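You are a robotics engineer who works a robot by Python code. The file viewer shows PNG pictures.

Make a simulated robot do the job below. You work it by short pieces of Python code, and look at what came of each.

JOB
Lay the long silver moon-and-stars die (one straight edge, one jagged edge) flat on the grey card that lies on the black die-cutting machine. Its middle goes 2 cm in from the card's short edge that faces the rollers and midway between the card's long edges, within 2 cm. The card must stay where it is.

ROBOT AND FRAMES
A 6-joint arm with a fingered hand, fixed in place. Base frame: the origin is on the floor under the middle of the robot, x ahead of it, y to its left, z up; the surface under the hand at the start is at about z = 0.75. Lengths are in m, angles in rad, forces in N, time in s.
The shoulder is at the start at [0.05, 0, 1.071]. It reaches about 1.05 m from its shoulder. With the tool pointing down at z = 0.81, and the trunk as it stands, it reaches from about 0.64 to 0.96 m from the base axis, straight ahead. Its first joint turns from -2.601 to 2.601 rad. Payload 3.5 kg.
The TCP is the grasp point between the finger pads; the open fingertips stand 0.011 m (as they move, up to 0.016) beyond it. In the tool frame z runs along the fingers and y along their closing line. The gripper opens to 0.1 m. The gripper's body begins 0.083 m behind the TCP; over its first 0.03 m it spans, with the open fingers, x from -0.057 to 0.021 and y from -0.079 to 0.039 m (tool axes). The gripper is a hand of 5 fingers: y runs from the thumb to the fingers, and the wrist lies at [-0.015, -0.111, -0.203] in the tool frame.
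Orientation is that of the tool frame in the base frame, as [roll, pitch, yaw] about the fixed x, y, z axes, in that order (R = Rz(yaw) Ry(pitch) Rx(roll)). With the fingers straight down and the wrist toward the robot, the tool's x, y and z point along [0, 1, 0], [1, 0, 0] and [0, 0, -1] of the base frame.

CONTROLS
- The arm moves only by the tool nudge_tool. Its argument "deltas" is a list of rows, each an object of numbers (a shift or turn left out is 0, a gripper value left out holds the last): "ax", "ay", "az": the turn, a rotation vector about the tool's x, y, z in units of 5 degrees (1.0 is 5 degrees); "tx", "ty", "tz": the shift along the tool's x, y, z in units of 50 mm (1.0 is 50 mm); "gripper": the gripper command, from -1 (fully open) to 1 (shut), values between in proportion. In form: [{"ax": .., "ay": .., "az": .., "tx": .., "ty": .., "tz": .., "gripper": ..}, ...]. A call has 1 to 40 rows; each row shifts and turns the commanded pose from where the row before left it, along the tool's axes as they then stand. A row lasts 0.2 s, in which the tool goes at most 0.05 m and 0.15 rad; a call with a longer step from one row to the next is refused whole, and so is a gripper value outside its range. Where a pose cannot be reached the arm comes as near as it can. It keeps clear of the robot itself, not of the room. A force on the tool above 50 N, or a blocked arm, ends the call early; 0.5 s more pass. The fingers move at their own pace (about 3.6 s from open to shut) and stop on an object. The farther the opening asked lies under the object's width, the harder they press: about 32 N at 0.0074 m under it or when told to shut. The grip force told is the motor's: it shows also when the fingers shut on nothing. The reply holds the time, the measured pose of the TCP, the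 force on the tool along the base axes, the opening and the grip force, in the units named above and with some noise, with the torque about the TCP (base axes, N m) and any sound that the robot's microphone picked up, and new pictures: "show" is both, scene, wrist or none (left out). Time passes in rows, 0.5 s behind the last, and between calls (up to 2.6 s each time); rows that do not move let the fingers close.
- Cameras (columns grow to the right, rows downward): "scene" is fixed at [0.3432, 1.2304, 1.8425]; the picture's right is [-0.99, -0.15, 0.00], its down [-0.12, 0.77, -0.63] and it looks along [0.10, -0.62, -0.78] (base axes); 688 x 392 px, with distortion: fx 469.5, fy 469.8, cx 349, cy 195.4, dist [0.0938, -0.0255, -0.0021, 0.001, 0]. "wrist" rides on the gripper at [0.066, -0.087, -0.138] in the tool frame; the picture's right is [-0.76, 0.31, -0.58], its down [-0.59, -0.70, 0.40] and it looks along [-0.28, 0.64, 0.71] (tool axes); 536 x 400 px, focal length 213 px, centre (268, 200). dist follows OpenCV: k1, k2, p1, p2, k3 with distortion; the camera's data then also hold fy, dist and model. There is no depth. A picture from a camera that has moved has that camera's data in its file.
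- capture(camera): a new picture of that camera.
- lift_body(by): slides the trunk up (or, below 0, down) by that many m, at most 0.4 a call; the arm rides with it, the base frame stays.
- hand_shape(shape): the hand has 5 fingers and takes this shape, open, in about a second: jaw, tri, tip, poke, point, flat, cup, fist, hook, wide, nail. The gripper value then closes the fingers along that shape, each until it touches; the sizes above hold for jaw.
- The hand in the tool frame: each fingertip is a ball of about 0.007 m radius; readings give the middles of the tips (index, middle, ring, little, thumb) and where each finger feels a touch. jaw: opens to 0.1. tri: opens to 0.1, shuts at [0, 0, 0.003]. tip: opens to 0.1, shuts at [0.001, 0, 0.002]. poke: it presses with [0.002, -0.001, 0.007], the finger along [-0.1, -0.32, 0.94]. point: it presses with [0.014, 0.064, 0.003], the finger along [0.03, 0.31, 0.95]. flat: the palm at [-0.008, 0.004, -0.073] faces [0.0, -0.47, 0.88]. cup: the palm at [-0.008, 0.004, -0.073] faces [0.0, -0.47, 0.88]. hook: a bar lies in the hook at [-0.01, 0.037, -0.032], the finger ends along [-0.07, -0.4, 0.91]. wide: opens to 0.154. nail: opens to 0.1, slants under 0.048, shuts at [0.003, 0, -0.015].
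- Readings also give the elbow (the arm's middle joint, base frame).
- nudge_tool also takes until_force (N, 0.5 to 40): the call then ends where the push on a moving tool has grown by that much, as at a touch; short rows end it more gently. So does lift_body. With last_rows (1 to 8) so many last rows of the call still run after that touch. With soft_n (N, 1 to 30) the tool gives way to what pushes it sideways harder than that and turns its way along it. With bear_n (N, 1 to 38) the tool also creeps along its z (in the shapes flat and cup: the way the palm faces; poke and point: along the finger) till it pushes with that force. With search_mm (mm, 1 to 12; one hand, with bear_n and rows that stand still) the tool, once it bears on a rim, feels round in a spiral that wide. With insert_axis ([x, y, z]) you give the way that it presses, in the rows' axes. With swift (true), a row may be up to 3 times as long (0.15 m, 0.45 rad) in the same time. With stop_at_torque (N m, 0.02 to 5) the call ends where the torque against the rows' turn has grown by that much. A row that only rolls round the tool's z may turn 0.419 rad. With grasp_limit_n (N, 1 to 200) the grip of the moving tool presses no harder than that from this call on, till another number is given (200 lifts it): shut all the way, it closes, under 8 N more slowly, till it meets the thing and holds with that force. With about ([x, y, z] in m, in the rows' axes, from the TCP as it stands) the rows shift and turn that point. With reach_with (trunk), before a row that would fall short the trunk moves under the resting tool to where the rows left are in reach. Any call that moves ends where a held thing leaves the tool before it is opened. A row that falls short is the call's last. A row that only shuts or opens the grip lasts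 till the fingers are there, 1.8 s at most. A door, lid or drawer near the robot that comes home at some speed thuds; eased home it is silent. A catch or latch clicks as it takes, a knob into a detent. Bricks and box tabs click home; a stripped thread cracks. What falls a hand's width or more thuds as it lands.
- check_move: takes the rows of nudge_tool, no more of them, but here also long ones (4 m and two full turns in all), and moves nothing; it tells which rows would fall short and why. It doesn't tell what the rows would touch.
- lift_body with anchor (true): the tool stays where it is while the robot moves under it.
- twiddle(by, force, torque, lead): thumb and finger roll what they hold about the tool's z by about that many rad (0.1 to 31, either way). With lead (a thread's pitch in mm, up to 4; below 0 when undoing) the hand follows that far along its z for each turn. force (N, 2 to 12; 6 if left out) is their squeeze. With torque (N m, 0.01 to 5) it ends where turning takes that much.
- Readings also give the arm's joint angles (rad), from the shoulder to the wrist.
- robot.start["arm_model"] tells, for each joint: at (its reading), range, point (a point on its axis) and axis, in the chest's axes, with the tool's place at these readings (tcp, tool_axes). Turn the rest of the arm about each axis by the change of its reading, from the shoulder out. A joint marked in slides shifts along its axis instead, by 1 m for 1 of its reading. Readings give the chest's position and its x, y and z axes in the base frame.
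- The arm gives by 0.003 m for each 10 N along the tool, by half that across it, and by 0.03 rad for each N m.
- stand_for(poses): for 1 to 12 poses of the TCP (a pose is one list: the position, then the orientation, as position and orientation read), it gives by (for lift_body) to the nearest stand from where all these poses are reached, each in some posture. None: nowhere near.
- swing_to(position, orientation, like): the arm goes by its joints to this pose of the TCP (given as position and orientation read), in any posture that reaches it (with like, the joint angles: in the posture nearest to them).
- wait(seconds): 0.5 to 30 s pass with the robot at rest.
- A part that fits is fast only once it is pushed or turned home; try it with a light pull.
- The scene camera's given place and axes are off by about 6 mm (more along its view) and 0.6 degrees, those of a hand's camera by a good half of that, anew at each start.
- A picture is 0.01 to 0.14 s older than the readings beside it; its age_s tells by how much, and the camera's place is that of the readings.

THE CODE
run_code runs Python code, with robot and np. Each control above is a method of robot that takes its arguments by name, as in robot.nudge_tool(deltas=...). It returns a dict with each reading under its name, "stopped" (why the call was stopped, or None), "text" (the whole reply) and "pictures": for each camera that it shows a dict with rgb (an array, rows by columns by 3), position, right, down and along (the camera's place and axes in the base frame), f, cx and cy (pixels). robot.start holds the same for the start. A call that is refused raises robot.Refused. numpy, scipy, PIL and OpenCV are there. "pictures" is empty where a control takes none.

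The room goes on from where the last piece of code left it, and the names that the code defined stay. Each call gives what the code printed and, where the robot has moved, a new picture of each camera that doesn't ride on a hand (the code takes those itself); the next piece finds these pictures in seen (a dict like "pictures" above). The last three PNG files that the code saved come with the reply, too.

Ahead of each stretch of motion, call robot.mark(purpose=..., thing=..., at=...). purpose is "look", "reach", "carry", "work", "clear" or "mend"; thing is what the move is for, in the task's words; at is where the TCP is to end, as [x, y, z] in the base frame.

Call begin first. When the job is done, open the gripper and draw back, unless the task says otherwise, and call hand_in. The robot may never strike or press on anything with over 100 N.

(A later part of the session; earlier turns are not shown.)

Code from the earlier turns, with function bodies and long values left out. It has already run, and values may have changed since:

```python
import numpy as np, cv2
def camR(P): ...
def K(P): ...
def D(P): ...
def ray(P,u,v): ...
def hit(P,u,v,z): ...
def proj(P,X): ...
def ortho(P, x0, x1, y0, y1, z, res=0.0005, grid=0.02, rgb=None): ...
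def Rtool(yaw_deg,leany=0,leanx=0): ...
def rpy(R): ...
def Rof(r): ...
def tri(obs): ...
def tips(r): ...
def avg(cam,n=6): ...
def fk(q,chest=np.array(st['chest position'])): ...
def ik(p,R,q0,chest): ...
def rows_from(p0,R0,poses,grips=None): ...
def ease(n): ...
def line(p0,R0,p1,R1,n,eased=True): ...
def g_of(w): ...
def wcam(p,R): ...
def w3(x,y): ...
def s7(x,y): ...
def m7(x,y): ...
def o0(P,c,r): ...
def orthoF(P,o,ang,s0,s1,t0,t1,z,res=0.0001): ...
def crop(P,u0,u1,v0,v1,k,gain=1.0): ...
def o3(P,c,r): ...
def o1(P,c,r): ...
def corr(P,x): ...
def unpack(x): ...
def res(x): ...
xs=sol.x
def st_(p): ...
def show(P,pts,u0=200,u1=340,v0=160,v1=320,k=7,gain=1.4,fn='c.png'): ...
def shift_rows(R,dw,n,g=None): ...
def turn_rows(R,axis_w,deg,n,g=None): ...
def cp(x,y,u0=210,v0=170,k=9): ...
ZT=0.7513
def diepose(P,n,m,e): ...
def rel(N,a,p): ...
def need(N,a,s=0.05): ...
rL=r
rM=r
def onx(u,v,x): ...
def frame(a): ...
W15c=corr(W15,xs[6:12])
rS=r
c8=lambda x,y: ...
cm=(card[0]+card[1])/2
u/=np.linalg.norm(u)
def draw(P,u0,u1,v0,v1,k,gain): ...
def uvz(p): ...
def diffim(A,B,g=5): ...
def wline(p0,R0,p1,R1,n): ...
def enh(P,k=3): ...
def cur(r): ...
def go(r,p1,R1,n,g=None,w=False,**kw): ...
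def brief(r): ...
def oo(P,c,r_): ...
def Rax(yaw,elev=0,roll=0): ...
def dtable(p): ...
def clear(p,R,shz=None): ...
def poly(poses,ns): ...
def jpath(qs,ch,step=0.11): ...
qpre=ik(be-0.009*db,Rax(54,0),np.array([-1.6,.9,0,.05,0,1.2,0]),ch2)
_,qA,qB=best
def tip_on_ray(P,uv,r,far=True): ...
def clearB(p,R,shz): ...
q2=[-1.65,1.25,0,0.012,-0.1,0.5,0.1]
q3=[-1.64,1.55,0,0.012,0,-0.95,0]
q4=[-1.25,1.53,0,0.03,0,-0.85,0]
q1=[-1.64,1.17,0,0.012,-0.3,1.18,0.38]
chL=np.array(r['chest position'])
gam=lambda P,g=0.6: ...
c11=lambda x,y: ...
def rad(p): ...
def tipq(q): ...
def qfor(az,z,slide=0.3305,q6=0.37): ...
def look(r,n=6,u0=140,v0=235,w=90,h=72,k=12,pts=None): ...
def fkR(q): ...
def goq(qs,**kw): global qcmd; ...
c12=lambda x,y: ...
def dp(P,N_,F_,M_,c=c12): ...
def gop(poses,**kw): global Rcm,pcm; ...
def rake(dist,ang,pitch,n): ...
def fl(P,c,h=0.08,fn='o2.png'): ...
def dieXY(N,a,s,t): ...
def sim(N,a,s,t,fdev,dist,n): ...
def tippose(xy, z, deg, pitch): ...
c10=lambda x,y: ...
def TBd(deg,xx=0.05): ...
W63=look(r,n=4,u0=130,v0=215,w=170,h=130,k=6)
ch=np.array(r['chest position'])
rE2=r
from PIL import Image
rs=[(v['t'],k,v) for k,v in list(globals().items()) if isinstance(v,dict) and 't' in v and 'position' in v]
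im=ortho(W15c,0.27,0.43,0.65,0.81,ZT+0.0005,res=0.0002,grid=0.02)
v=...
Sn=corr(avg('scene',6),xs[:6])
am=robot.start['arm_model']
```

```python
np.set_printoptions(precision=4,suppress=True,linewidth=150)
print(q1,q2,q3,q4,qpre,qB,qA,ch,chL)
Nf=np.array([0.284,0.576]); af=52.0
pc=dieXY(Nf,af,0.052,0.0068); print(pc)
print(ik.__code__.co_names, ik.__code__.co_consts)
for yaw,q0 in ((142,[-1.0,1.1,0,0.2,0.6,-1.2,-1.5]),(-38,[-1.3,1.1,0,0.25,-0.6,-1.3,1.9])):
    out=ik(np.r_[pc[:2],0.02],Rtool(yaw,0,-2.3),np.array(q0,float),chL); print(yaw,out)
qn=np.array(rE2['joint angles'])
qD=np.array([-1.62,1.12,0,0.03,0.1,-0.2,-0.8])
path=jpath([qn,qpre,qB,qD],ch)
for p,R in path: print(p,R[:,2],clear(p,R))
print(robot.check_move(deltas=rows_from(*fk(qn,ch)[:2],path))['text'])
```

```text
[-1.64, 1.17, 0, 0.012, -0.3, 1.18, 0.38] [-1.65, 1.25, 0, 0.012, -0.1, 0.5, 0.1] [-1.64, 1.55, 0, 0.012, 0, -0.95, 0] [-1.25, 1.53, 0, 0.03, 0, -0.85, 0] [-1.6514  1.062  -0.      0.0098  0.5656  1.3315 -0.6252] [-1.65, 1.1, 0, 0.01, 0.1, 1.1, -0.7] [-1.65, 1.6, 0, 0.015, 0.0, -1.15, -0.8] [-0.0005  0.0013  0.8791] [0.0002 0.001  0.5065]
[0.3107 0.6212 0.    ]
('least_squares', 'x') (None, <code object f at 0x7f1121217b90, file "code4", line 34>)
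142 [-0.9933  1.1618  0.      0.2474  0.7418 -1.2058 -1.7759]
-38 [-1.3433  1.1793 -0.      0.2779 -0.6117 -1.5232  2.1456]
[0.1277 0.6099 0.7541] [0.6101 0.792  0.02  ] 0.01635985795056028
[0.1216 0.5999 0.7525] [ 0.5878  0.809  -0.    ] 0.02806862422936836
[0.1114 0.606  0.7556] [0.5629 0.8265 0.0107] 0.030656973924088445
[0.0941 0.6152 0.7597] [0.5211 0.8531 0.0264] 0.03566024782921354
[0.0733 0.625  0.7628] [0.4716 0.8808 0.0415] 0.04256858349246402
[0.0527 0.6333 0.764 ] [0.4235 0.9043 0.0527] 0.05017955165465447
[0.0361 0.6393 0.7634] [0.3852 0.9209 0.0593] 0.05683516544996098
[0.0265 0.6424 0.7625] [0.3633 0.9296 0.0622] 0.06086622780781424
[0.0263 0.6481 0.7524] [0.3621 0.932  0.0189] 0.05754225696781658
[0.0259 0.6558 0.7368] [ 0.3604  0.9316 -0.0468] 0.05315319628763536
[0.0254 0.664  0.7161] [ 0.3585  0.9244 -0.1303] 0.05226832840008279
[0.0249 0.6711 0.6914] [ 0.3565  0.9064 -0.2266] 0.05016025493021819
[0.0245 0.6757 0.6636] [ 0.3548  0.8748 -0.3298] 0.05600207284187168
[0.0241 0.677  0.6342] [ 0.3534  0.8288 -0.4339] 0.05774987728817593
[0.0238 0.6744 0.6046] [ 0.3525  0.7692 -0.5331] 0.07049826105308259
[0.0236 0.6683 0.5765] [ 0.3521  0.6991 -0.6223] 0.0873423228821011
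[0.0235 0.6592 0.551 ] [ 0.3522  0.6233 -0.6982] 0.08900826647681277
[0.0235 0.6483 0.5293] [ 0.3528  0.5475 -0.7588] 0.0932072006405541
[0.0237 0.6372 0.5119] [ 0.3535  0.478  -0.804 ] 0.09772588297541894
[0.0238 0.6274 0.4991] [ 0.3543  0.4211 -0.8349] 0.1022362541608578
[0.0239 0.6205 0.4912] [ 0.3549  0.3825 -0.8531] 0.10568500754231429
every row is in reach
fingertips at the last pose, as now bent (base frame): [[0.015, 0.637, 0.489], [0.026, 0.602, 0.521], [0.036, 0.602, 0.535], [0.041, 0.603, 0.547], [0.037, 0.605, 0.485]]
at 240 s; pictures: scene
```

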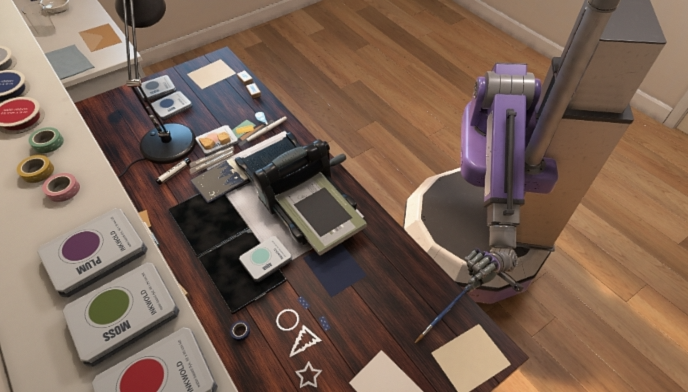

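```python
qD=np.array([-1.62,1.2,0,0.03,0.2,-0.6,-1.1])
path=jpath([qn,qpre,qB,qD],ch)
print(min(clear(p,R) for p,R in path[2:]),len(path),path[-1][0])
rows=rows_from(*fk(qn,ch)[:2],path)
c=robot.check_move(deltas=rows); print(c['text'])
assert 'every row is in reach' in c['text']
robot.mark(purpose='mend',thing='moon-and-stars die (fallen to the floor)',at=[float(x) for x in path[-1][0]-[0,0,0.373]])
rF1=robot.nudge_tool(deltas=rows); print(rF1['text'])
if not rF1['stopped']:
    rF2=robot.lift_body(by=-0.372); print(rF2['text'])
    W66=corr(avg('wrist',4),xs[6:12]); Image.fromarray(np.uint8(gam(W66))).resize((1072,800),Image.LANCZOS).save('w.png')
```

```text
0.030656973924088445 24 [0.0124 0.5802 0.4887]
every row is in reach
fingertips at the last pose, as now bent (base frame): [[0.001, 0.593, 0.481], [0.014, 0.572, 0.523], [0.022, 0.578, 0.537], [0.025, 0.583, 0.548], [0.029, 0.568, 0.488]]
t: 245.0
position: [0.013, 0.5808, 0.4877]
orientation: [-2.964, 0.415, -2.219]
ft_force: [-0.3, 0.0, -0.5]
wrist_torque: [0.01, -0.03, 0.0]
gripper_width: 0.0231
finger_force: 0.1
shape: tip
fingertips: [[0.0, 0.0194, 0.0044], [-0.0084, -0.0117, -0.0323], [-0.0232, -0.0158, -0.0417], [-0.0329, -0.0164, -0.0483], [-0.0004, -0.0202, 0.0033]]
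joint angles: [-1.618, 1.203, 0.0, 0.03, 0.208, -0.604, -1.114]
elbow: [0.0321, 0.3798, 0.7326]
joints allow a turn about the tool's z of: [0.349, -1.92]
trunk travel left (down, up): [-0.373, 0.337]
chest position: [-0.0005, 0.0013, 0.879]
chest axes: [[1.0, 0.0, 0.0007], [0.0, 1.0, -0.0019], [-0.0007, 0.0019, 1.0]]
t: 250.0
position: [0.0143, 0.5791, 0.1172]
orientation: [-2.964, 0.415, -2.219]
ft_force: [0.0, 0.0, -0.4]
wrist_torque: [0.0, 0.03, 0.01]
gripper_width: 0.0231
finger_force: 0.0
shape: tip
fingertips: [[0.0, 0.0194, 0.0044], [-0.0084, -0.0117, -0.0323], [-0.0232, -0.0158, -0.0417], [-0.0329, -0.0164, -0.0483], [-0.0004, -0.0202, 0.0033]]
joint angles: [-1.618, 1.208, 0.0, 0.028, 0.206, -0.609, -1.11]
elbow: [0.0325, 0.3801, 0.36]
trunk travel left (down, up): [-0.001, 0.709]
chest position: [-0.0014, 0.0009, 0.5031]
chest axes: [[1.0, 0.0, 0.0007], [0.0, 1.0, -0.0018], [-0.0007, 0.0018, 1.0]]
at 250 s; pictures: scene, w.png
```

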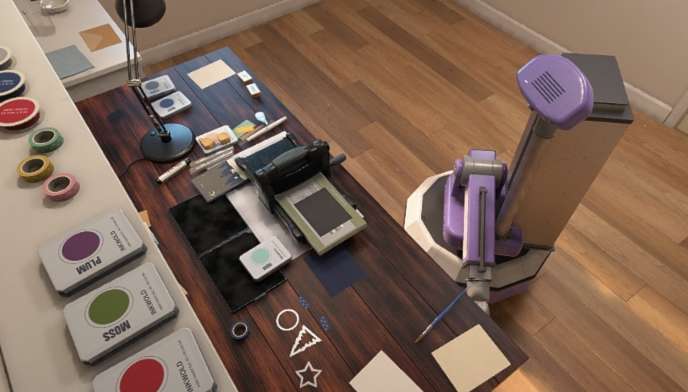

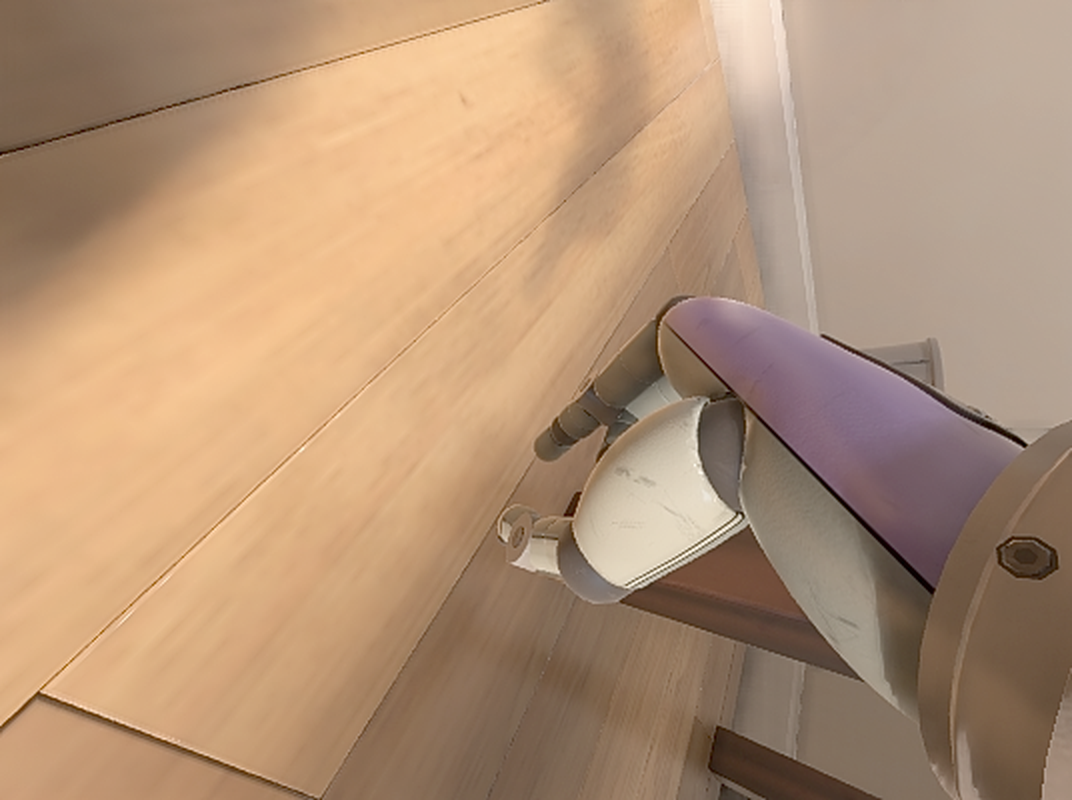

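```python
Rg=Rtool(142,0,-2.3)
ph=np.r_[pc[:2],0.022]-np.r_[(Rg@np.array([0.0028,0,0]))[:2],0]
robot.mark(purpose='reach',thing='moon-and-stars die',at=[float(ph[0]),float(ph[1]),-0.008])
rF3=robot.hand_shape(shape='nail')
rF4=go(rF3,ph,Rg,16,g=g_of(0.018))
print(rF4['text'])
W67=corr(avg('wrist',6),xs[6:12]); Image.fromarray(np.uint8(gam(W67))).resize((1072,800),Image.LANCZOS).save('w.png')
fl(W67,[0.31,0.62])
```

```text
t: 255.1
position: [0.3121, 0.626, 0.0217]
orientation: [3.099, -0.004, -2.233]
ft_force: [0.4, -1.9, -0.5]
wrist_torque: [-0.02, -0.02, 0.03]
gripper_width: 0.017
finger_force: 0.1
shape: nail
fingertips: [[0.0031, 0.0156, -0.0136], [-0.0097, -0.0121, -0.0319], [-0.0227, -0.0162, -0.0407], [-0.0329, -0.0154, -0.0481], [0.0019, -0.0168, -0.0153]]
joint angles: [-0.995, 1.171, 0.0, 0.25, 0.742, -1.213, -1.768]
elbow: [0.369, 0.4854, 0.2592]
joints allow a turn about the tool's z of: [1.222, -0.873]
trunk travel left (down, up): [-0.001, 0.709]
chest position: [-0.001, 0.001, 0.5032]
chest axes: [[1.0, 0.0, -0.0002], [0.0, 1.0, -0.002], [0.0002, 0.002, 1.0]]
at 255 s; pictures: scene, w.png, o2.png
```

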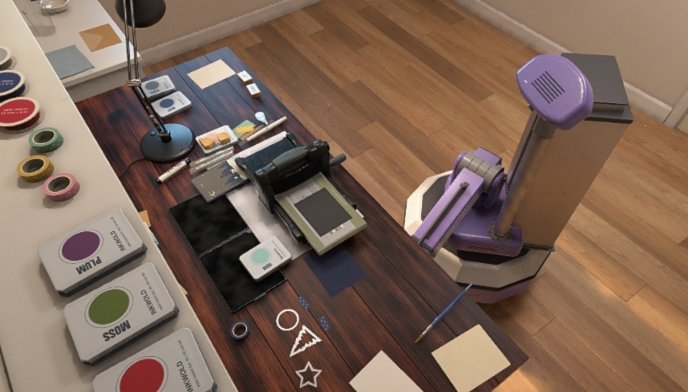

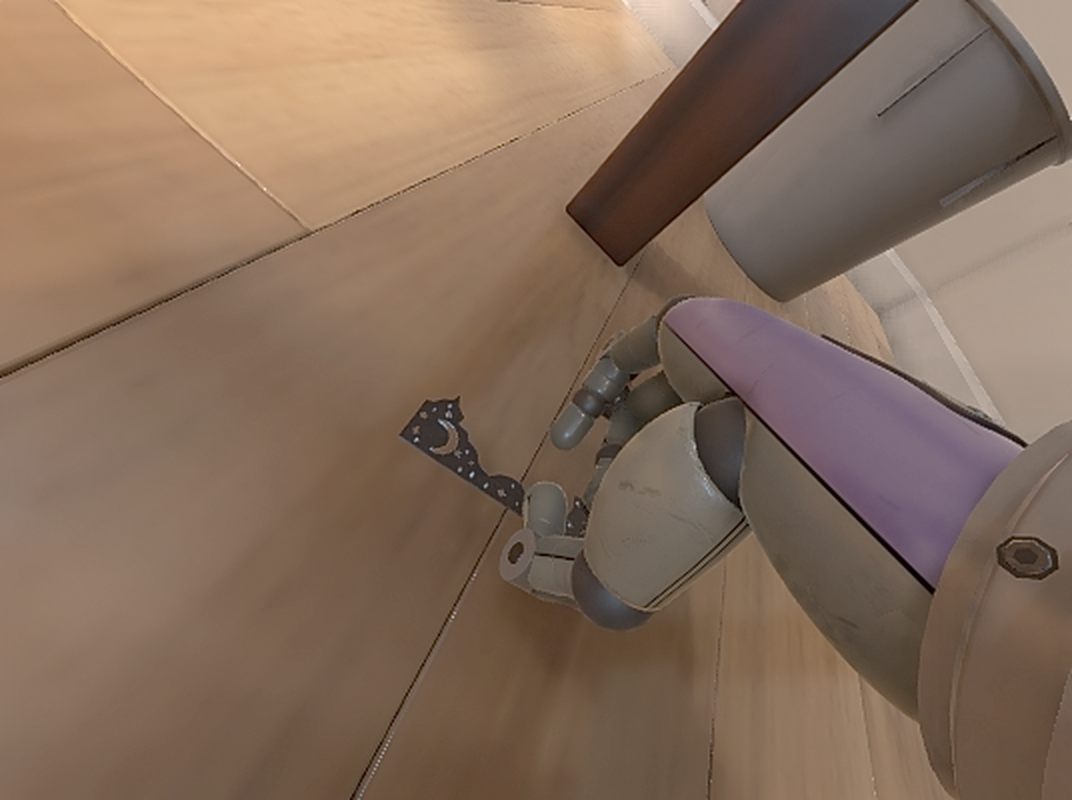

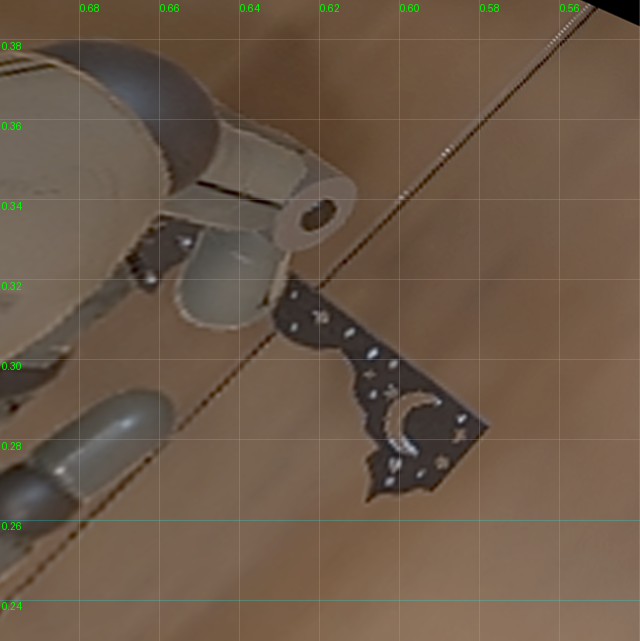

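```python
from PIL import ImageDraw
import cv2
def dieview(P,N,a,marks=(),z=0.0005,s0=-0.01,s1=0.11,t0=-0.025,t1=0.045,res=0.0001,fn='d.png',g=0.6):
    e=np.array([np.cos(np.radians(a)),np.sin(np.radians(a))]); n=np.array([-e[1],e[0]])
    Sg,T=np.meshgrid(np.arange(s0,s1,res),np.arange(t1,t0,-res))
    XY=np.array(N)+Sg.ravel()[:,None]*e+T.ravel()[:,None]*n
    uv=proj(P,np.c_[XY,np.full(len(XY),z)]).astype(np.float32)
    im=cv2.remap(np.uint8(gam(P,g)),uv[:,0].reshape(Sg.shape),uv[:,1].reshape(Sg.shape),cv2.INTER_CUBIC)
    I=Image.fromarray(im); d=ImageDraw.Draw(I,'RGBA')
    for s in np.arange(np.ceil(s0*100)/100,s1,0.01):
        x=(s-s0)/res; d.line([(x,0),(x,I.height)],fill=(0,255,255,70)); d.text((x+2,2),'%.0f'%(s*1000),fill=(0,255,0))
    for t in np.arange(np.ceil(t0*100)/100,t1,0.01):
        y=(t1-t)/res; d.line([(0,y),(I.width,y)],fill=(0,255,255,70)); d.text((2,y+2),'%.0f'%(t*1000),fill=(0,255,0))
    for m in marks:
        s=(np.array(m[:2])-N)@e; t=(np.array(m[:2])-N)@n; x=(s-s0)/res; y=(t1-t)/res
        d.ellipse([x-5,y-5,x+5,y+5],outline=(255,0,0,255),width=2); print('mark s %.1f t %.1f z %.1f'%(s*1000,t*1000,m[2]*1000))
    I.save(fn)
def tipsW(r):
    p,R=cur(r); return p+np.array(r['fingertips'])[[0,4]]@R.T
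Nf=np.array([0.283,0.5775]); af=51.5
dieview(W67,Nf,af,tipsW(rF4))
show(W67,tipsW(rF4),u0=235,u1=325,v0=185,v1=300,k=9,gain=1.8)
```

```text
mark s 52.9 t 22.4 z 36.0
mark s 54.4 t -10.0 z 36.3
at 255 s; pictures: d.png, c.png
```

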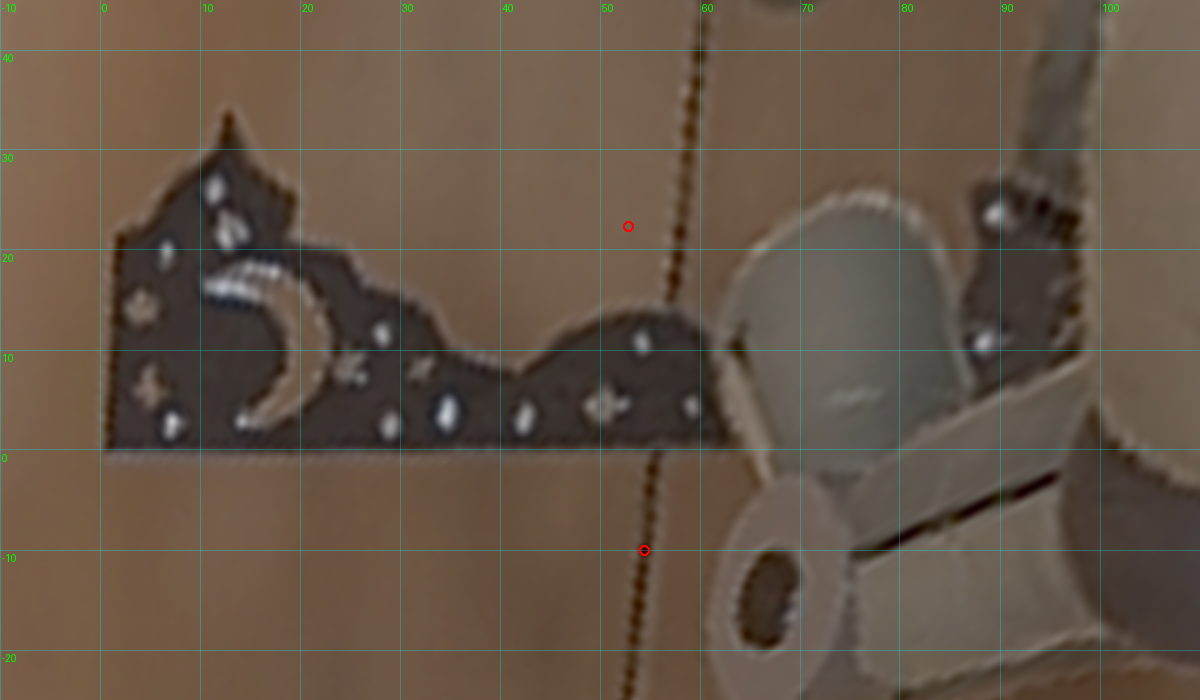

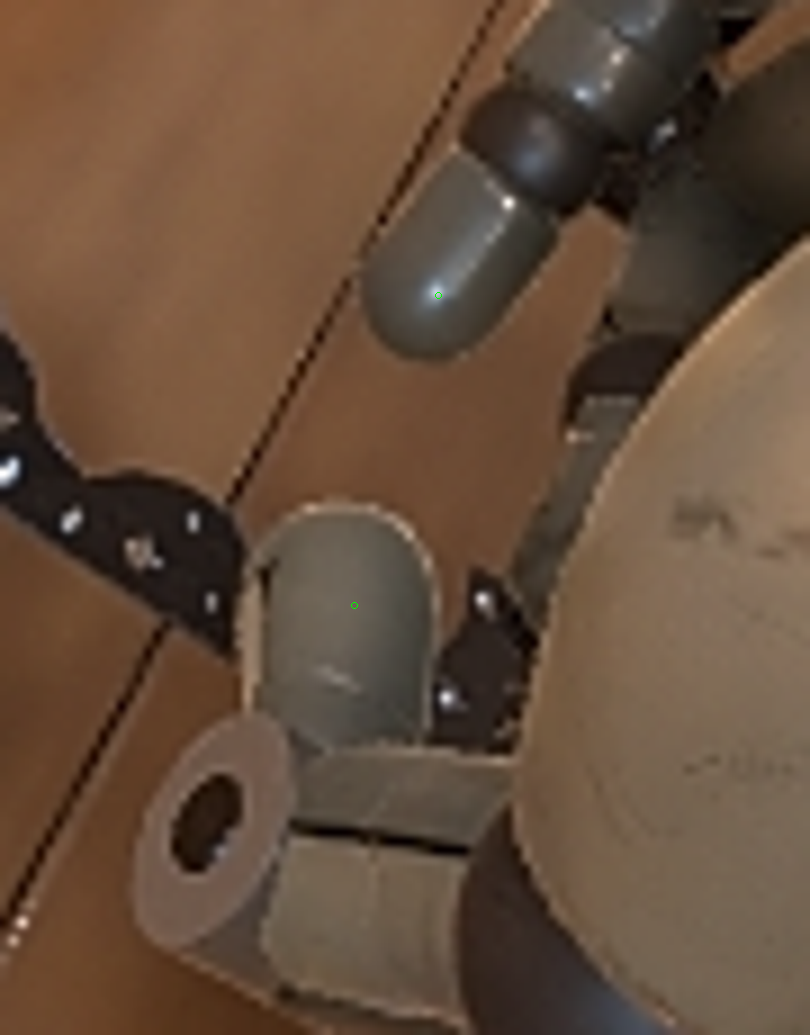

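```python
e_=np.array([np.cos(np.radians(af)),np.sin(np.radians(af)),0]); n_=np.array([-e_[1],e_[0],0])
p,R=cur(rF4)
rows=shift_rows(R,e_*0.0035+np.array([0,0,-0.024]),6,g_of(0.0125))+shift_rows(R,np.array([0,0,-0.009]),9,g_of(0.0125))
print(rows[:7])
rG1=robot.nudge_tool(deltas=rows,until_force=6); print(rG1['text'])
rG2=robot.wait(seconds=0.5); print(rG2['text']); print(tipsW(rG2))
W68=corr(avg('wrist',6),xs[6:12]); dieview(W68,Nf,af,tipsW(rG2))
```

```text
[{'tx': -0.07191610905045187, 'ty': -0.021107944096872108, 'tz': 0.4792520505486093, 'gripper': 0.75}, {'tx': -0.07191610905045187, 'ty': -0.021107944096872108, 'tz': 0.4792520505486093, 'gripper': 0.75}, {'tx': -0.07191610905045187, 'ty': -0.021107944096872108, 'tz': 0.4792520505486093, 'gripper': 0.75}, {'tx': -0.07191610905045187, 'ty': -0.021107944096872108, 'tz': 0.4792520505486093, 'gripper': 0.75}, {'tx': -0.07191610905045187, 'ty': -0.021107944096872108, 'tz': 0.4792520505486093, 'gripper': 0.75}, {'tx': -0.07191610905045187, 'ty': -0.021107944096872108, 'tz': 0.4792520505486093, 'gripper': 0.75}, {'tx': -0.0007199980800015352, 'ty': -0.007664298478011509, 'tz': 0.17983531391694108, 'gripper': 0.75}]
t: 257.2
position: [0.3135, 0.6295, -0.0064]
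orientation: [3.101, -0.004, -2.234]
ft_force: [0.5, -1.1, 3.6]
wrist_torque: [-0.02, -0.06, -0.04]
gripper_width: 0.0118
finger_force: 0.0
shape: nail
fingertips: [[0.0027, 0.0144, -0.014], [-0.0097, -0.0121, -0.0319], [-0.0227, -0.0162, -0.0407], [-0.0331, -0.0156, -0.0489], [0.0029, -0.0146, -0.0148]]
touch: [[0.0073, 0.0118, -0.007], -, -, -, [-0.0005, -0.0144, -0.007]]
joint angles: [-0.995, 1.14, 0.0, 0.264, 0.75, -1.189, -1.791]
elbow: [0.3725, 0.4889, 0.2355]
joints allow a turn about the tool's z of: [0.873, -0.698]
trunk travel left (down, up): [0.0, 0.71]
chest position: [-0.0011, 0.0009, 0.5031]
chest axes: [[1.0, 0.0, -0.0001], [0.0, 1.0, -0.0018], [0.0001, 0.0018, 1.0]]
stopped in row 2: the force on the tool changed by as much as was asked; the commanded pose now lies on the row's line, as far along as the tool got
t: 257.8
position: [0.3136, 0.6296, -0.0064]
orientation: [3.101, -0.004, -2.234]
ft_force: [0.1, -0.4, 3.0]
mean force: [0.11, -0.74, 3.28]
wrist_torque: [-0.03, -0.01, -0.03]
gripper_width: 0.0119
finger_force: 0.1
shape: nail
fingertips: [[0.0035, 0.0135, -0.0145], [-0.0097, -0.0121, -0.0319], [-0.0227, -0.0162, -0.0407], [-0.0331, -0.0156, -0.0489], [0.0029, -0.0146, -0.0148]]
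touch: [[0.0066, 0.0133, -0.0052], -, -, -, [-0.0006, -0.0158, -0.0066]]
joint angles: [-0.995, 1.14, 0.0, 0.264, 0.75, -1.189, -1.791]
elbow: [0.3674, 0.4893, 0.2351]
trunk travel left (down, up): [0.0, 0.71]
chest position: [-0.001, 0.0009, 0.5032]
chest axes: [[1.0, 0.0, -0.0001], [0.0, 1.0, -0.0018], [0.0001, 0.0018, 1.0]]
[[0.3013 0.6348 0.0086]
 [0.3238 0.618  0.0078]]
mark s 56.3 t 21.4 z 8.6
mark s 57.1 t -6.7 z 7.8
at 258 s; pictures: scene, d.png
```

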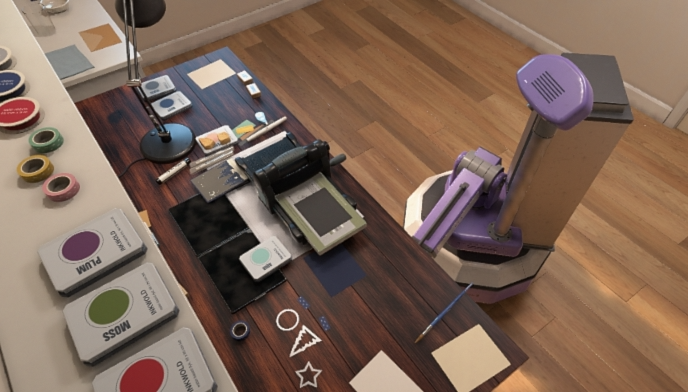

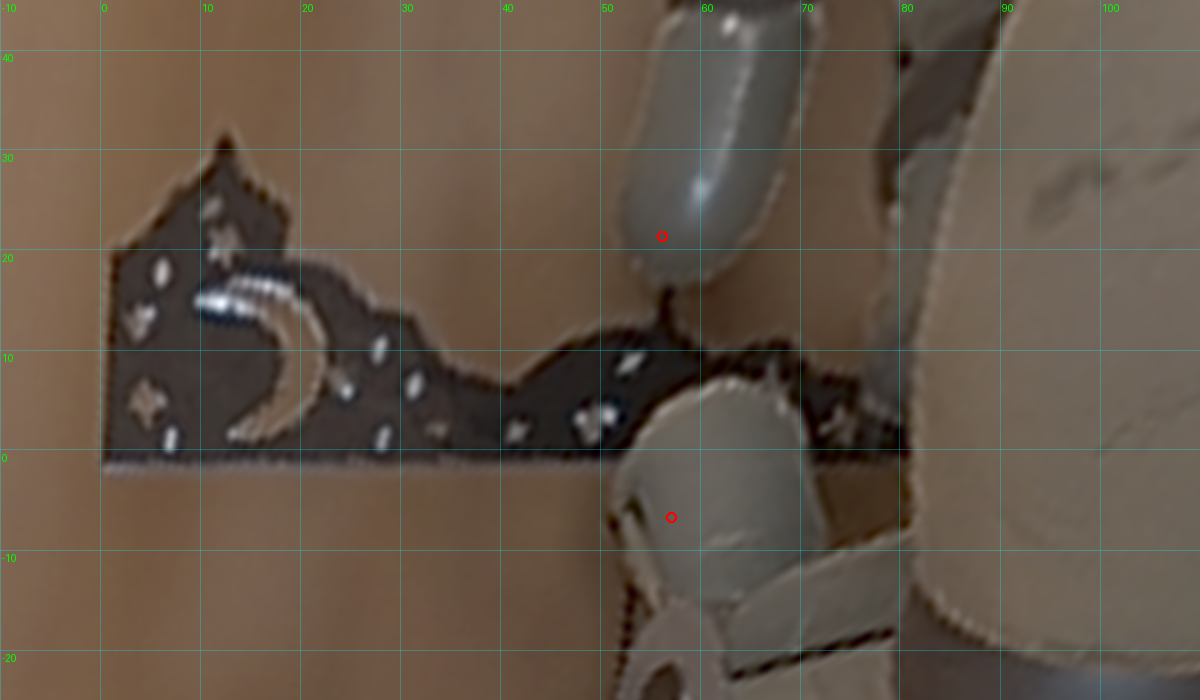

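```python
rG3=robot.nudge_tool(deltas=[{'tx':0}]*5,bear_n=10,grasp_limit_n=5); print(rG3['text']); print(tipsW(rG3))
p,R=cur(rG3); F=np.array(rG3.get('mean force',rG3['ft_force'])); T=np.array(rG3['wrist_torque'])
print('F tool',R.T@F,'T tool',R.T@T)
```

```text
t: 259.3
position: [0.3136, 0.6292, -0.0065]
orientation: [3.1, -0.001, -2.237]
ft_force: [-1.2, -2.4, 11.1]
mean force: [-0.24, -1.07, 8.84]
wrist_torque: [-0.03, -0.01, -0.03]
gripper_width: 0.0118
finger_force: 0.1
shape: nail
fingertips: [[0.0022, 0.0136, -0.0137], [-0.0097, -0.0121, -0.0319], [-0.0227, -0.0162, -0.0407], [-0.0331, -0.0156, -0.0489], [0.0016, -0.0141, -0.0151]]
touch: [[0.0067, 0.0126, -0.0061], -, -, -, [-0.0015, -0.0148, -0.0075]]
joint angles: [-0.995, 1.138, 0.0, 0.264, 0.75, -1.189, -1.792]
elbow: [0.3678, 0.4928, 0.2341]
joints allow a turn about the tool's z of: [0.873, -0.698]
trunk travel left (down, up): [0.0, 0.71]
chest position: [-0.0012, 0.0007, 0.5032]
chest axes: [[1.0, 0.0, 0.0002], [0.0, 1.0, -0.0013], [-0.0002, 0.0013, 1.0]]
[[0.302  0.6355 0.0078]
 [0.3242 0.6189 0.008 ]]
F tool [ 0.9984 -0.1046 -8.851 ] T tool [0.0264 0.0161 0.0307]
at 259 s; pictures: scene
```

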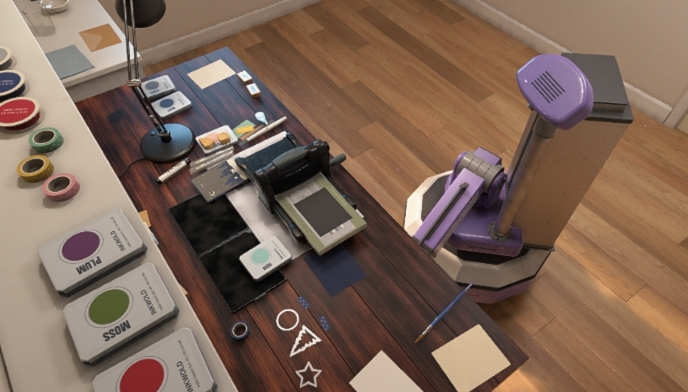

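```python
rG4=robot.nudge_tool(deltas=[{'gripper':1}]+[{'tx':0}]*4,bear_n=10,grasp_limit_n=5); print(rG4['text']); print(tipsW(rG4))
def ft(r):
    p,R=cur(r); F=np.array(r.get('mean force',r['ft_force'])); T=np.array(r['wrist_torque'])
    print('F tool',R.T@F,'T tool',R.T@T)
    if 'touch' in r:
        for i in (0,4):
            if r['touch'][i] is not None: print('touch',i,'rel',(np.array(r['touch'][i])-r['fingertips'][i])*1000,'world',p+R@np.array(r['touch'][i]))
ft(rG4)
W69=corr(avg('wrist',6),xs[6:12]); dieview(W69,Nf,af,tipsW(rG4))
```

```text
t: 261.6
position: [0.3133, 0.6281, -0.01]
orientation: [3.1, -0.001, -2.237]
ft_force: [-2.0, 2.0, 9.9]
mean force: [-1.7, 1.35, 9.17]
wrist_torque: [-0.07, -0.03, -0.02]
gripper_width: 0.0002
finger_force: 5.4
shape: nail
fingertips: [[0.0056, 0.0058, -0.0179], [-0.0074, -0.0154, -0.0453], [-0.0227, -0.0186, -0.0531], [-0.0324, -0.0172, -0.0597], [0.0025, -0.0058, -0.0179]]
touch: [[0.0053, 0.0035, -0.0117], -, -, -, [0.001, -0.0043, -0.014]]
joint angles: [-0.997, 1.134, 0.0, 0.265, 0.752, -1.185, -1.794]
elbow: [0.3661, 0.4904, 0.2343]
joints allow a turn about the tool's z of: [0.698, -0.698]
trunk travel left (down, up): [0.0, 0.71]
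chest position: [-0.0011, 0.0007, 0.5032]
chest axes: [[1.0, 0.0, 0.0001], [0.0, 1.0, -0.0014], [-0.0001, 0.0014, 1.0]]
[[0.3059 0.6268 0.0081]
 [0.3169 0.6221 0.0076]]
F tool [-0.0016  2.5502 -9.0718] T tool [0.0668 0.0356 0.0216]
touch 0 rel [-0.3 -2.3  6.2] world [0.3077 0.6258 0.0018]
touch 4 rel [-1.5  1.5  3.9] world [0.3165 0.6243 0.0038]
mark s 52.9 t 12.8 z 8.1
mark s 56.0 t 1.2 z 7.6
at 262 s; pictures: scene, d.png
```

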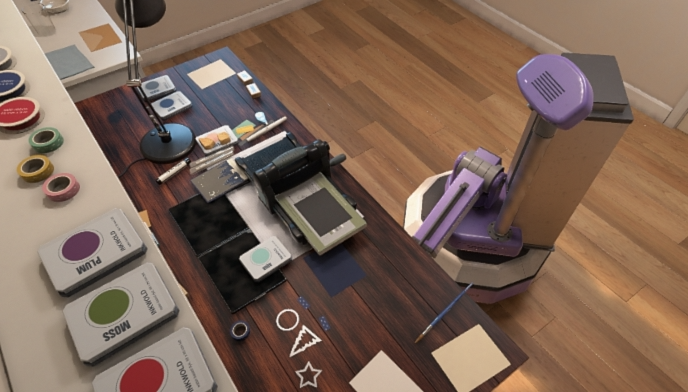

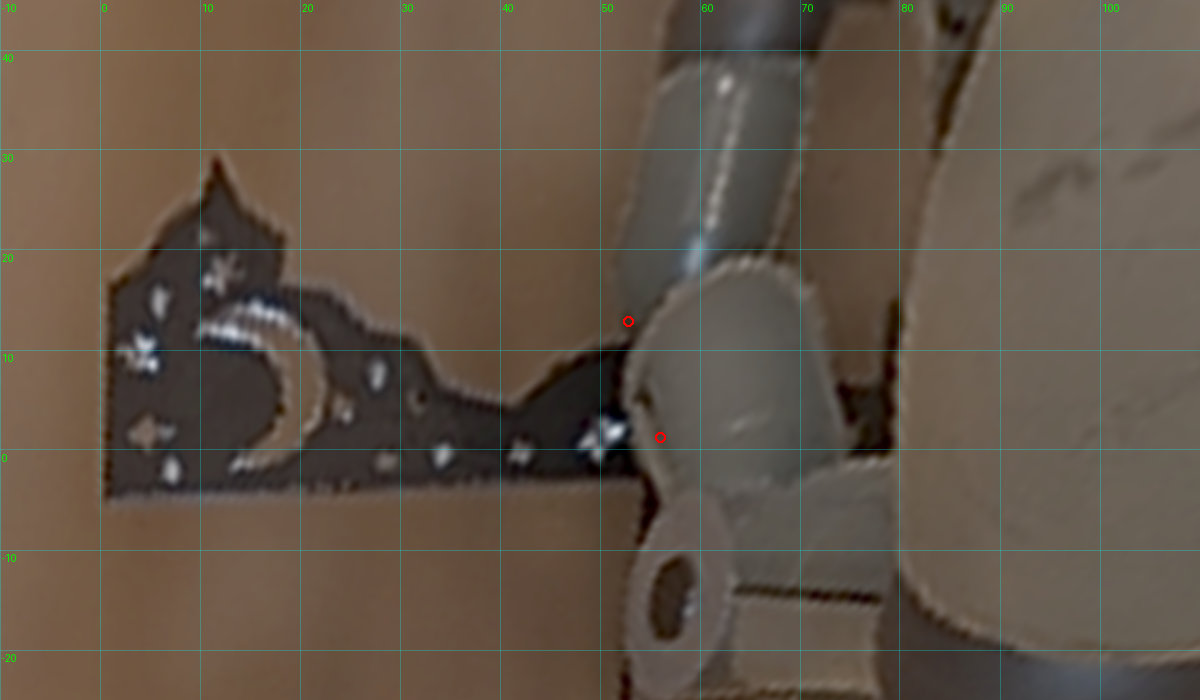

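```python
c=robot.capture(camera='wrist'); print(c.keys())
def rest(n=10):
    L=[robot.wait(seconds=0.5) for _ in range(n)]
    p,R=cur(L[-1])
    F=np.mean([r['mean force'] for r in L],0); T=np.mean([r['wrist_torque'] for r in L],0)
    print('F tool',R.T@F,'T tool',R.T@T,'sd T',np.std([r['wrist_torque'] for r in L],0))
    ft_=np.mean([np.array(r['fingertips'])[[0,4]] for r in L],0); print('tips tool mm',ft_*1000)
    print('tips world',np.mean([tipsW(r) for r in L],0),'w',np.mean([r['gripper_width'] for r in L]),'ff',np.mean([r['finger_force'] for r in L]))
    for j,i in enumerate((0,4)):
        tt=[r['touch'][i] for r in L if 'touch' in r and r['touch'][i] is not None]
        if tt: print('touch',i,len(tt),'rel',(np.mean(tt,0)-ft_[j])*1000,'sd',np.std(tt,0)*1000)
    return L
LG=rest(10)
for r in LG: print(r['fingertips'][0],r['fingertips'][4],r.get('touch'),r['mean force'])
```

```text
dict_keys(['stopped', 'text', 'taken', 'pictures'])
F tool [-0.1271  2.673  -9.395 ] T tool [0.0538 0.0251 0.0321] sd T [0.0156 0.0254 0.0137]
tips tool mm [[  5.6   5.8 -17.9]
 [  2.5  -5.8 -17.9]]
tips world [[0.3059 0.6268 0.0081]
 [0.3169 0.6221 0.0076]] w 0.0002 ff 5.0200000000000005
touch 0 10 rel [-0.53 -2.9   5.88] sd [0.3796 0.4    0.325 ]
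touch 4 10 rel [-1.49  0.67  5.05] sd [0.3419 0.31   0.3354]
[0.0056, 0.0058, -0.0179] [0.0025, -0.0058, -0.0179] [[0.0053, 0.0029, -0.0121], None, None, None, [0.0016, -0.0052, -0.013]] [-1.21, 1.82, 9.68]
[0.0056, 0.0058, -0.0179] [0.0025, -0.0058, -0.0179] [[0.0052, 0.0028, -0.0126], None, None, None, [0.0012, -0.0055, -0.0128]] [-1.98, 1.63, 9.61]
[0.0056, 0.0058, -0.0179] [0.0025, -0.0058, -0.0179] [[0.0047, 0.0022, -0.0121], None, None, None, [0.0013, -0.0051, -0.0126]] [-1.88, 1.5, 9.38]
[0.0056, 0.0058, -0.0179] [0.0025, -0.0058, -0.0179] [[0.0054, 0.0033, -0.0121], None, None, None, [0.001, -0.0046, -0.0123]] [-1.87, 1.47, 9.93]
[0.0056, 0.0058, -0.0179] [0.0025, -0.0058, -0.0179] [[0.0045, 0.0031, -0.012], None, None, None, [0.0006, -0.0052, -0.0134]] [-1.62, 1.77, 8.94]
[0.0056, 0.0058, -0.0179] [0.0025, -0.0058, -0.0179] [[0.0047, 0.0023, -0.0119], None, None, None, [0.001, -0.0053, -0.013]] [-1.46, 1.45, 9.19]
[0.0056, 0.0058, -0.0179] [0.0025, -0.0058, -0.0179] [[0.0053, 0.0035, -0.0116], None, None, None, [0.0008, -0.005, -0.0133]] [-1.7, 1.57, 9.38]
[0.0056, 0.0058, -0.0179] [0.0025, -0.0058, -0.0179] [[0.0058, 0.0028, -0.0116], None, None, None, [0.0006, -0.0049, -0.0128]] [-1.77, 1.45, 9.49]
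[0.0056, 0.0058, -0.0179] [0.0025, -0.0058, -0.0179] [[0.0048, 0.0033, -0.0117], None, None, None, [0.0006, -0.0057, -0.0129]] [-2.07, 1.11, 9.79]
[0.0056, 0.0058, -0.0179] [0.0025, -0.0058, -0.0179] [[0.005, 0.0028, -0.0125], None, None, None, [0.0014, -0.0048, -0.0124]] [-1.58, 1.32, 9.59]
at 267 s; pictures: scene
```

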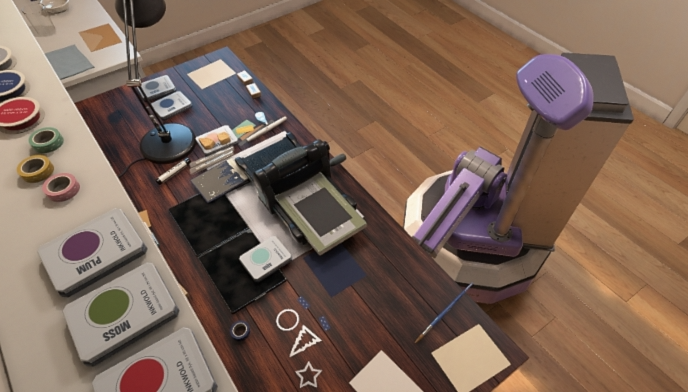

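```python
W70=corr(avg('wrist',16),xs[6:12])
u0,u1,v0,v1,k=245,300,225,295,14
im=np.float32(W70['rgb'])[v0:v1,u0:u1]
im=cv2.resize(im,None,fx=k,fy=k,interpolation=cv2.INTER_CUBIC)
im=np.clip((im-im.min())/(np.percentile(im,99.5)-im.min()),0,1)**0.8*255
I=Image.fromarray(np.uint8(im)); d=ImageDraw.Draw(I,'RGBA')
for x in range(0,I.width,100): d.line([(x,0),(x,I.height)],fill=(0,255,255,50)); d.text((x+2,2),str(x),fill=(0,255,0))
for y in range(0,I.height,100): d.line([(0,y),(I.width,y)],fill=(0,255,255,50)); d.text((2,y+2),str(y),fill=(0,255,0))
I.save('c.png')
```

```text
at 267 s; pictures: c.png
```

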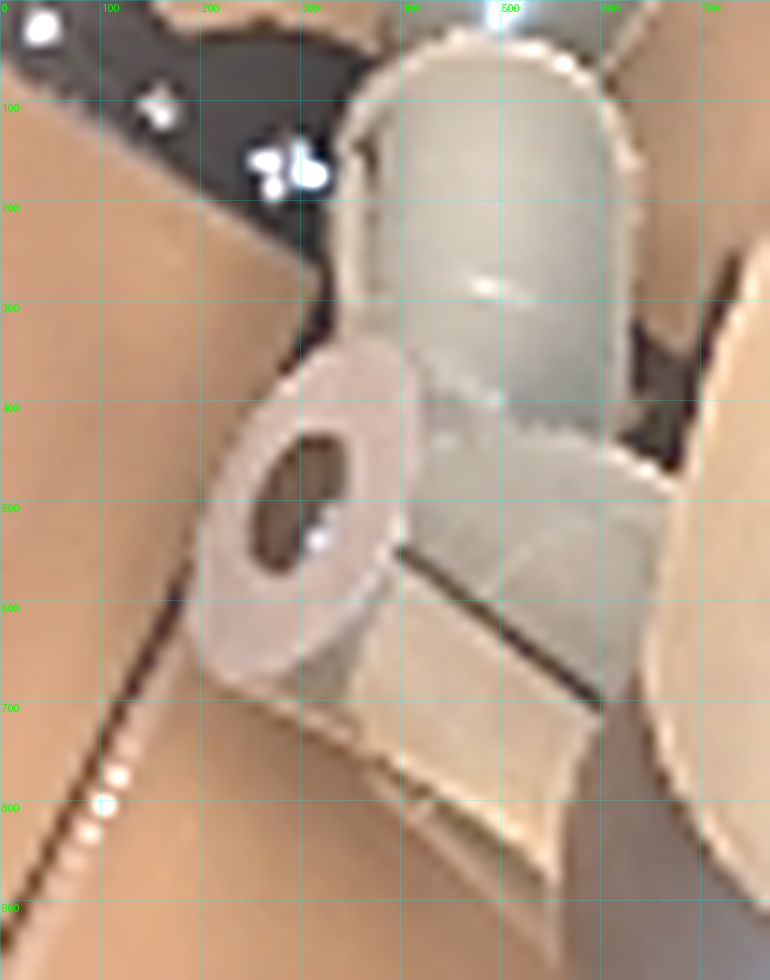

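```python
from scipy.optimize import least_squares
pts=np.array([(370,336),(405,355),(422,400),(420,460),(398,540),(365,598),(320,650),(275,676),(235,680),(202,655),(187,605),(195,545),(220,480),(255,420),(300,368),(335,345)],float)
uv=np.c_[u0+(pts[:,0]+0.5)/k-0.5,v0+(pts[:,1]+0.5)/k-0.5]
p,R=cur(LG[-1])
def rayT(P,uv,R):
    uv=np.atleast_2d(uv)
    d=np.array(P['along'])+np.outer((uv[:,0]-P['cx'])/P['f'],P['right'])+np.outer((uv[:,1]-P['cy'])/P['f'],P['down'])
    d=d@R; return d/np.linalg.norm(d,axis=1)[:,None]
D=rayT(W70,uv,R); camT=R.T@(np.array(W70['position'])-p); print(camT)
for n0 in ([1,0,0],[-0.3,-0.7,-0.6],[0.2,0.3,0.9]):
    def f(x):
        n=x[:3]/np.linalg.norm(x[:3]); c=x[3:6]/np.linalg.norm(x[3:6])*0.135
        X=D*((c@n)/(D@n))[:,None]
        return np.r_[(np.linalg.norm(X-c,axis=1)-x[6])*1000,np.linalg.norm(x[:3])-1,np.linalg.norm(x[3:6])-1]
    o=least_squares(f,np.r_[n0,D.mean(0),0.008]); print(o.x[:3]/np.linalg.norm(o.x[:3]),camT+o.x[3:6]*0.135,o.x[6],np.std(o.fun))
```

```text
[ 0.067  -0.0876 -0.1371]
[ 0.9923 -0.1109 -0.0559] [ 0.01   -0.0311 -0.0285] 0.007867606150680467 0.08878603882372757
[-0.5563 -0.3157 -0.7687] [ 0.0096 -0.0312 -0.0287] 0.007847931546907739 0.08554973666852174
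[0.5563 0.3157 0.7687] [ 0.0096 -0.0312 -0.0287] 0.007847931530445381 0.08554973666856833
at 267 s; pictures: none, as the robot has not moved
```

```python
p,R=cur(LG[-1])
robot.mark(purpose='mend',thing='moon-and-stars die',at=[float(x) for x in p+[0,0,0.006]])
rH1=robot.nudge_tool(deltas=shift_rows(R,np.array([0,0,0.009]),3)); print(rH1['text']); ft(rH1)
W71=corr(avg('wrist',6),xs[6:12]); dieview(W71,Nf,af,tipsW(rH1))
```

```text
t: 267.6
position: [0.3129, 0.6294, 0.0086]
orientation: [3.102, -0.001, -2.233]
ft_force: [0.3, 0.1, 0.3]
wrist_torque: [-0.04, -0.01, 0.03]
gripper_width: 0.0
finger_force: 5.0
shape: nail
fingertips: [[0.0055, 0.0045, -0.0166], [-0.0083, -0.0163, -0.0469], [-0.0227, -0.0186, -0.0531], [-0.0324, -0.0172, -0.0597], [0.0016, -0.0061, -0.017]]
joint angles: [-0.997, 1.157, 0.0, 0.257, 0.745, -1.201, -1.777]
elbow: [0.3662, 0.491, 0.2517]
joints allow a turn about the tool's z of: [1.222, -0.873]
trunk travel left (down, up): [0.001, 0.711]
chest position: [-0.001, 0.001, 0.5031]
chest axes: [[1.0, -0.0001, -0.0002], [0.0001, 1.0, -0.002], [0.0002, 0.002, 1.0]]
stopped in row 3: the held thing left the tool; the commanded pose is now the measured one
F tool [-0.263  -0.1631 -0.307 ] T tool [ 0.0325  0.0266 -0.0289]
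Traceback (most recent call last):
  File "code113", line 5, in <module>
    W71=corr(avg('wrist',6),xs[6:12]); dieview(W71,Nf,af,tipsW(rH1))
                                       ~~~~~~~^^^^^^^^^^^^^^^^^^^^^^
  File "code106", line 8, in dieview
    uv=proj(P,np.c_[XY,np.full(len(XY),z)]).astype(np.float32)
       ~~~~^^^^^^^^^^^^^^^^^^^^^^^^^^^^^^^^
  File "code2", line 14, in proj
    x=c[:,0]/c[:,2]; y=c[:,1]/c[:,2]; k1,k2,p1,p2,k3=D(P); r2=x*x+y*y
                                                     ~^^^
TypeError: 'numpy.ndarray' object is not callable
at 268 s; pictures: scene
```

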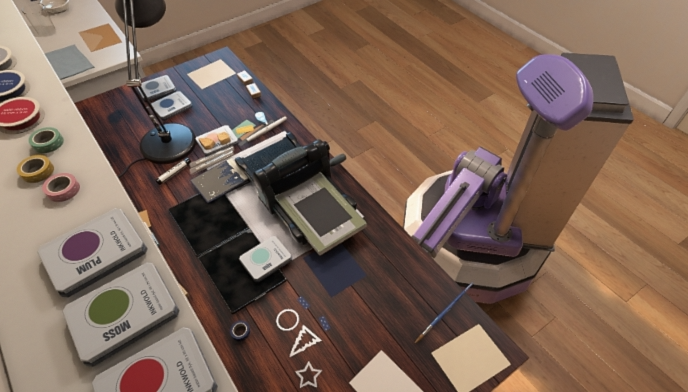

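```python
def D(P):
    d_=P.get('dist'); return [0,0,0,0,0] if d_ is None else list(d_)
def srows(R,dw,n,g=None):
    return shift_rows(R,np.array(dw,float)/n,n,g)
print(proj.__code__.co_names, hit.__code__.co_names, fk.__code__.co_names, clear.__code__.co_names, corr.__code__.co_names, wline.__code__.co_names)
dieview(W71,Nf,af,tipsW(rH1))
print(u,v,cm)
```

```text
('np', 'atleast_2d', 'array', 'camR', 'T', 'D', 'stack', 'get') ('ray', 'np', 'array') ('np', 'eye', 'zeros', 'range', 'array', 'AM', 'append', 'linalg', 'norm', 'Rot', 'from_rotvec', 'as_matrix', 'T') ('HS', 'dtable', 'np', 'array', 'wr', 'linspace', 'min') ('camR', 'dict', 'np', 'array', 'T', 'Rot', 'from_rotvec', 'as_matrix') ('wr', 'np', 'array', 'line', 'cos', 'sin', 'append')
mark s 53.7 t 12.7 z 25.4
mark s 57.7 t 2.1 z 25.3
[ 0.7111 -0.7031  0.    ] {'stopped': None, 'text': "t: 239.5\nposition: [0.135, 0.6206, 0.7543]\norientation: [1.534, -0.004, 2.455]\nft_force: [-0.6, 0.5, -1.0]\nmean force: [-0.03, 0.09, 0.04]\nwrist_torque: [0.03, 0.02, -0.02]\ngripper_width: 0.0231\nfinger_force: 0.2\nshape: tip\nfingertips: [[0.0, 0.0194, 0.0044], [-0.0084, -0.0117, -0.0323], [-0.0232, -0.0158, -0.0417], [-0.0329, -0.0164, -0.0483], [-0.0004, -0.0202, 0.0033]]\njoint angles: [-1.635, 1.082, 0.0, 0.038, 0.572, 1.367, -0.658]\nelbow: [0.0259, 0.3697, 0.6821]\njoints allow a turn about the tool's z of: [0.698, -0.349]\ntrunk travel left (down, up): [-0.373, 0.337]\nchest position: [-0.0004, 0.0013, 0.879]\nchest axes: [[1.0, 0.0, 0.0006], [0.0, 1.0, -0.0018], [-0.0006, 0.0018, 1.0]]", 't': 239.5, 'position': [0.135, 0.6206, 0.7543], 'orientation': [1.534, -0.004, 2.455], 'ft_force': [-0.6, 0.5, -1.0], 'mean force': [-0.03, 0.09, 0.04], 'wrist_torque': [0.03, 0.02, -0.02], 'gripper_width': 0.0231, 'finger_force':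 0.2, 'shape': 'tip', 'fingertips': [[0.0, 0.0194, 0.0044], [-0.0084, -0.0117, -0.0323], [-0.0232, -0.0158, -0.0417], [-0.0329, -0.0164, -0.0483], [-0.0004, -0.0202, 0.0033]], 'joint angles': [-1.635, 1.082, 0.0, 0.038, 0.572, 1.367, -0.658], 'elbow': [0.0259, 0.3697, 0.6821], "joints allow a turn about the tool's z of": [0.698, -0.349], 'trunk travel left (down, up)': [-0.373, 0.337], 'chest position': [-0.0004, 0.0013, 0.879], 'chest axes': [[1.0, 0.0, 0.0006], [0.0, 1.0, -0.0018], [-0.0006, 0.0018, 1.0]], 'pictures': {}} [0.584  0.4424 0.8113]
at 268 s; pictures: d.png
```

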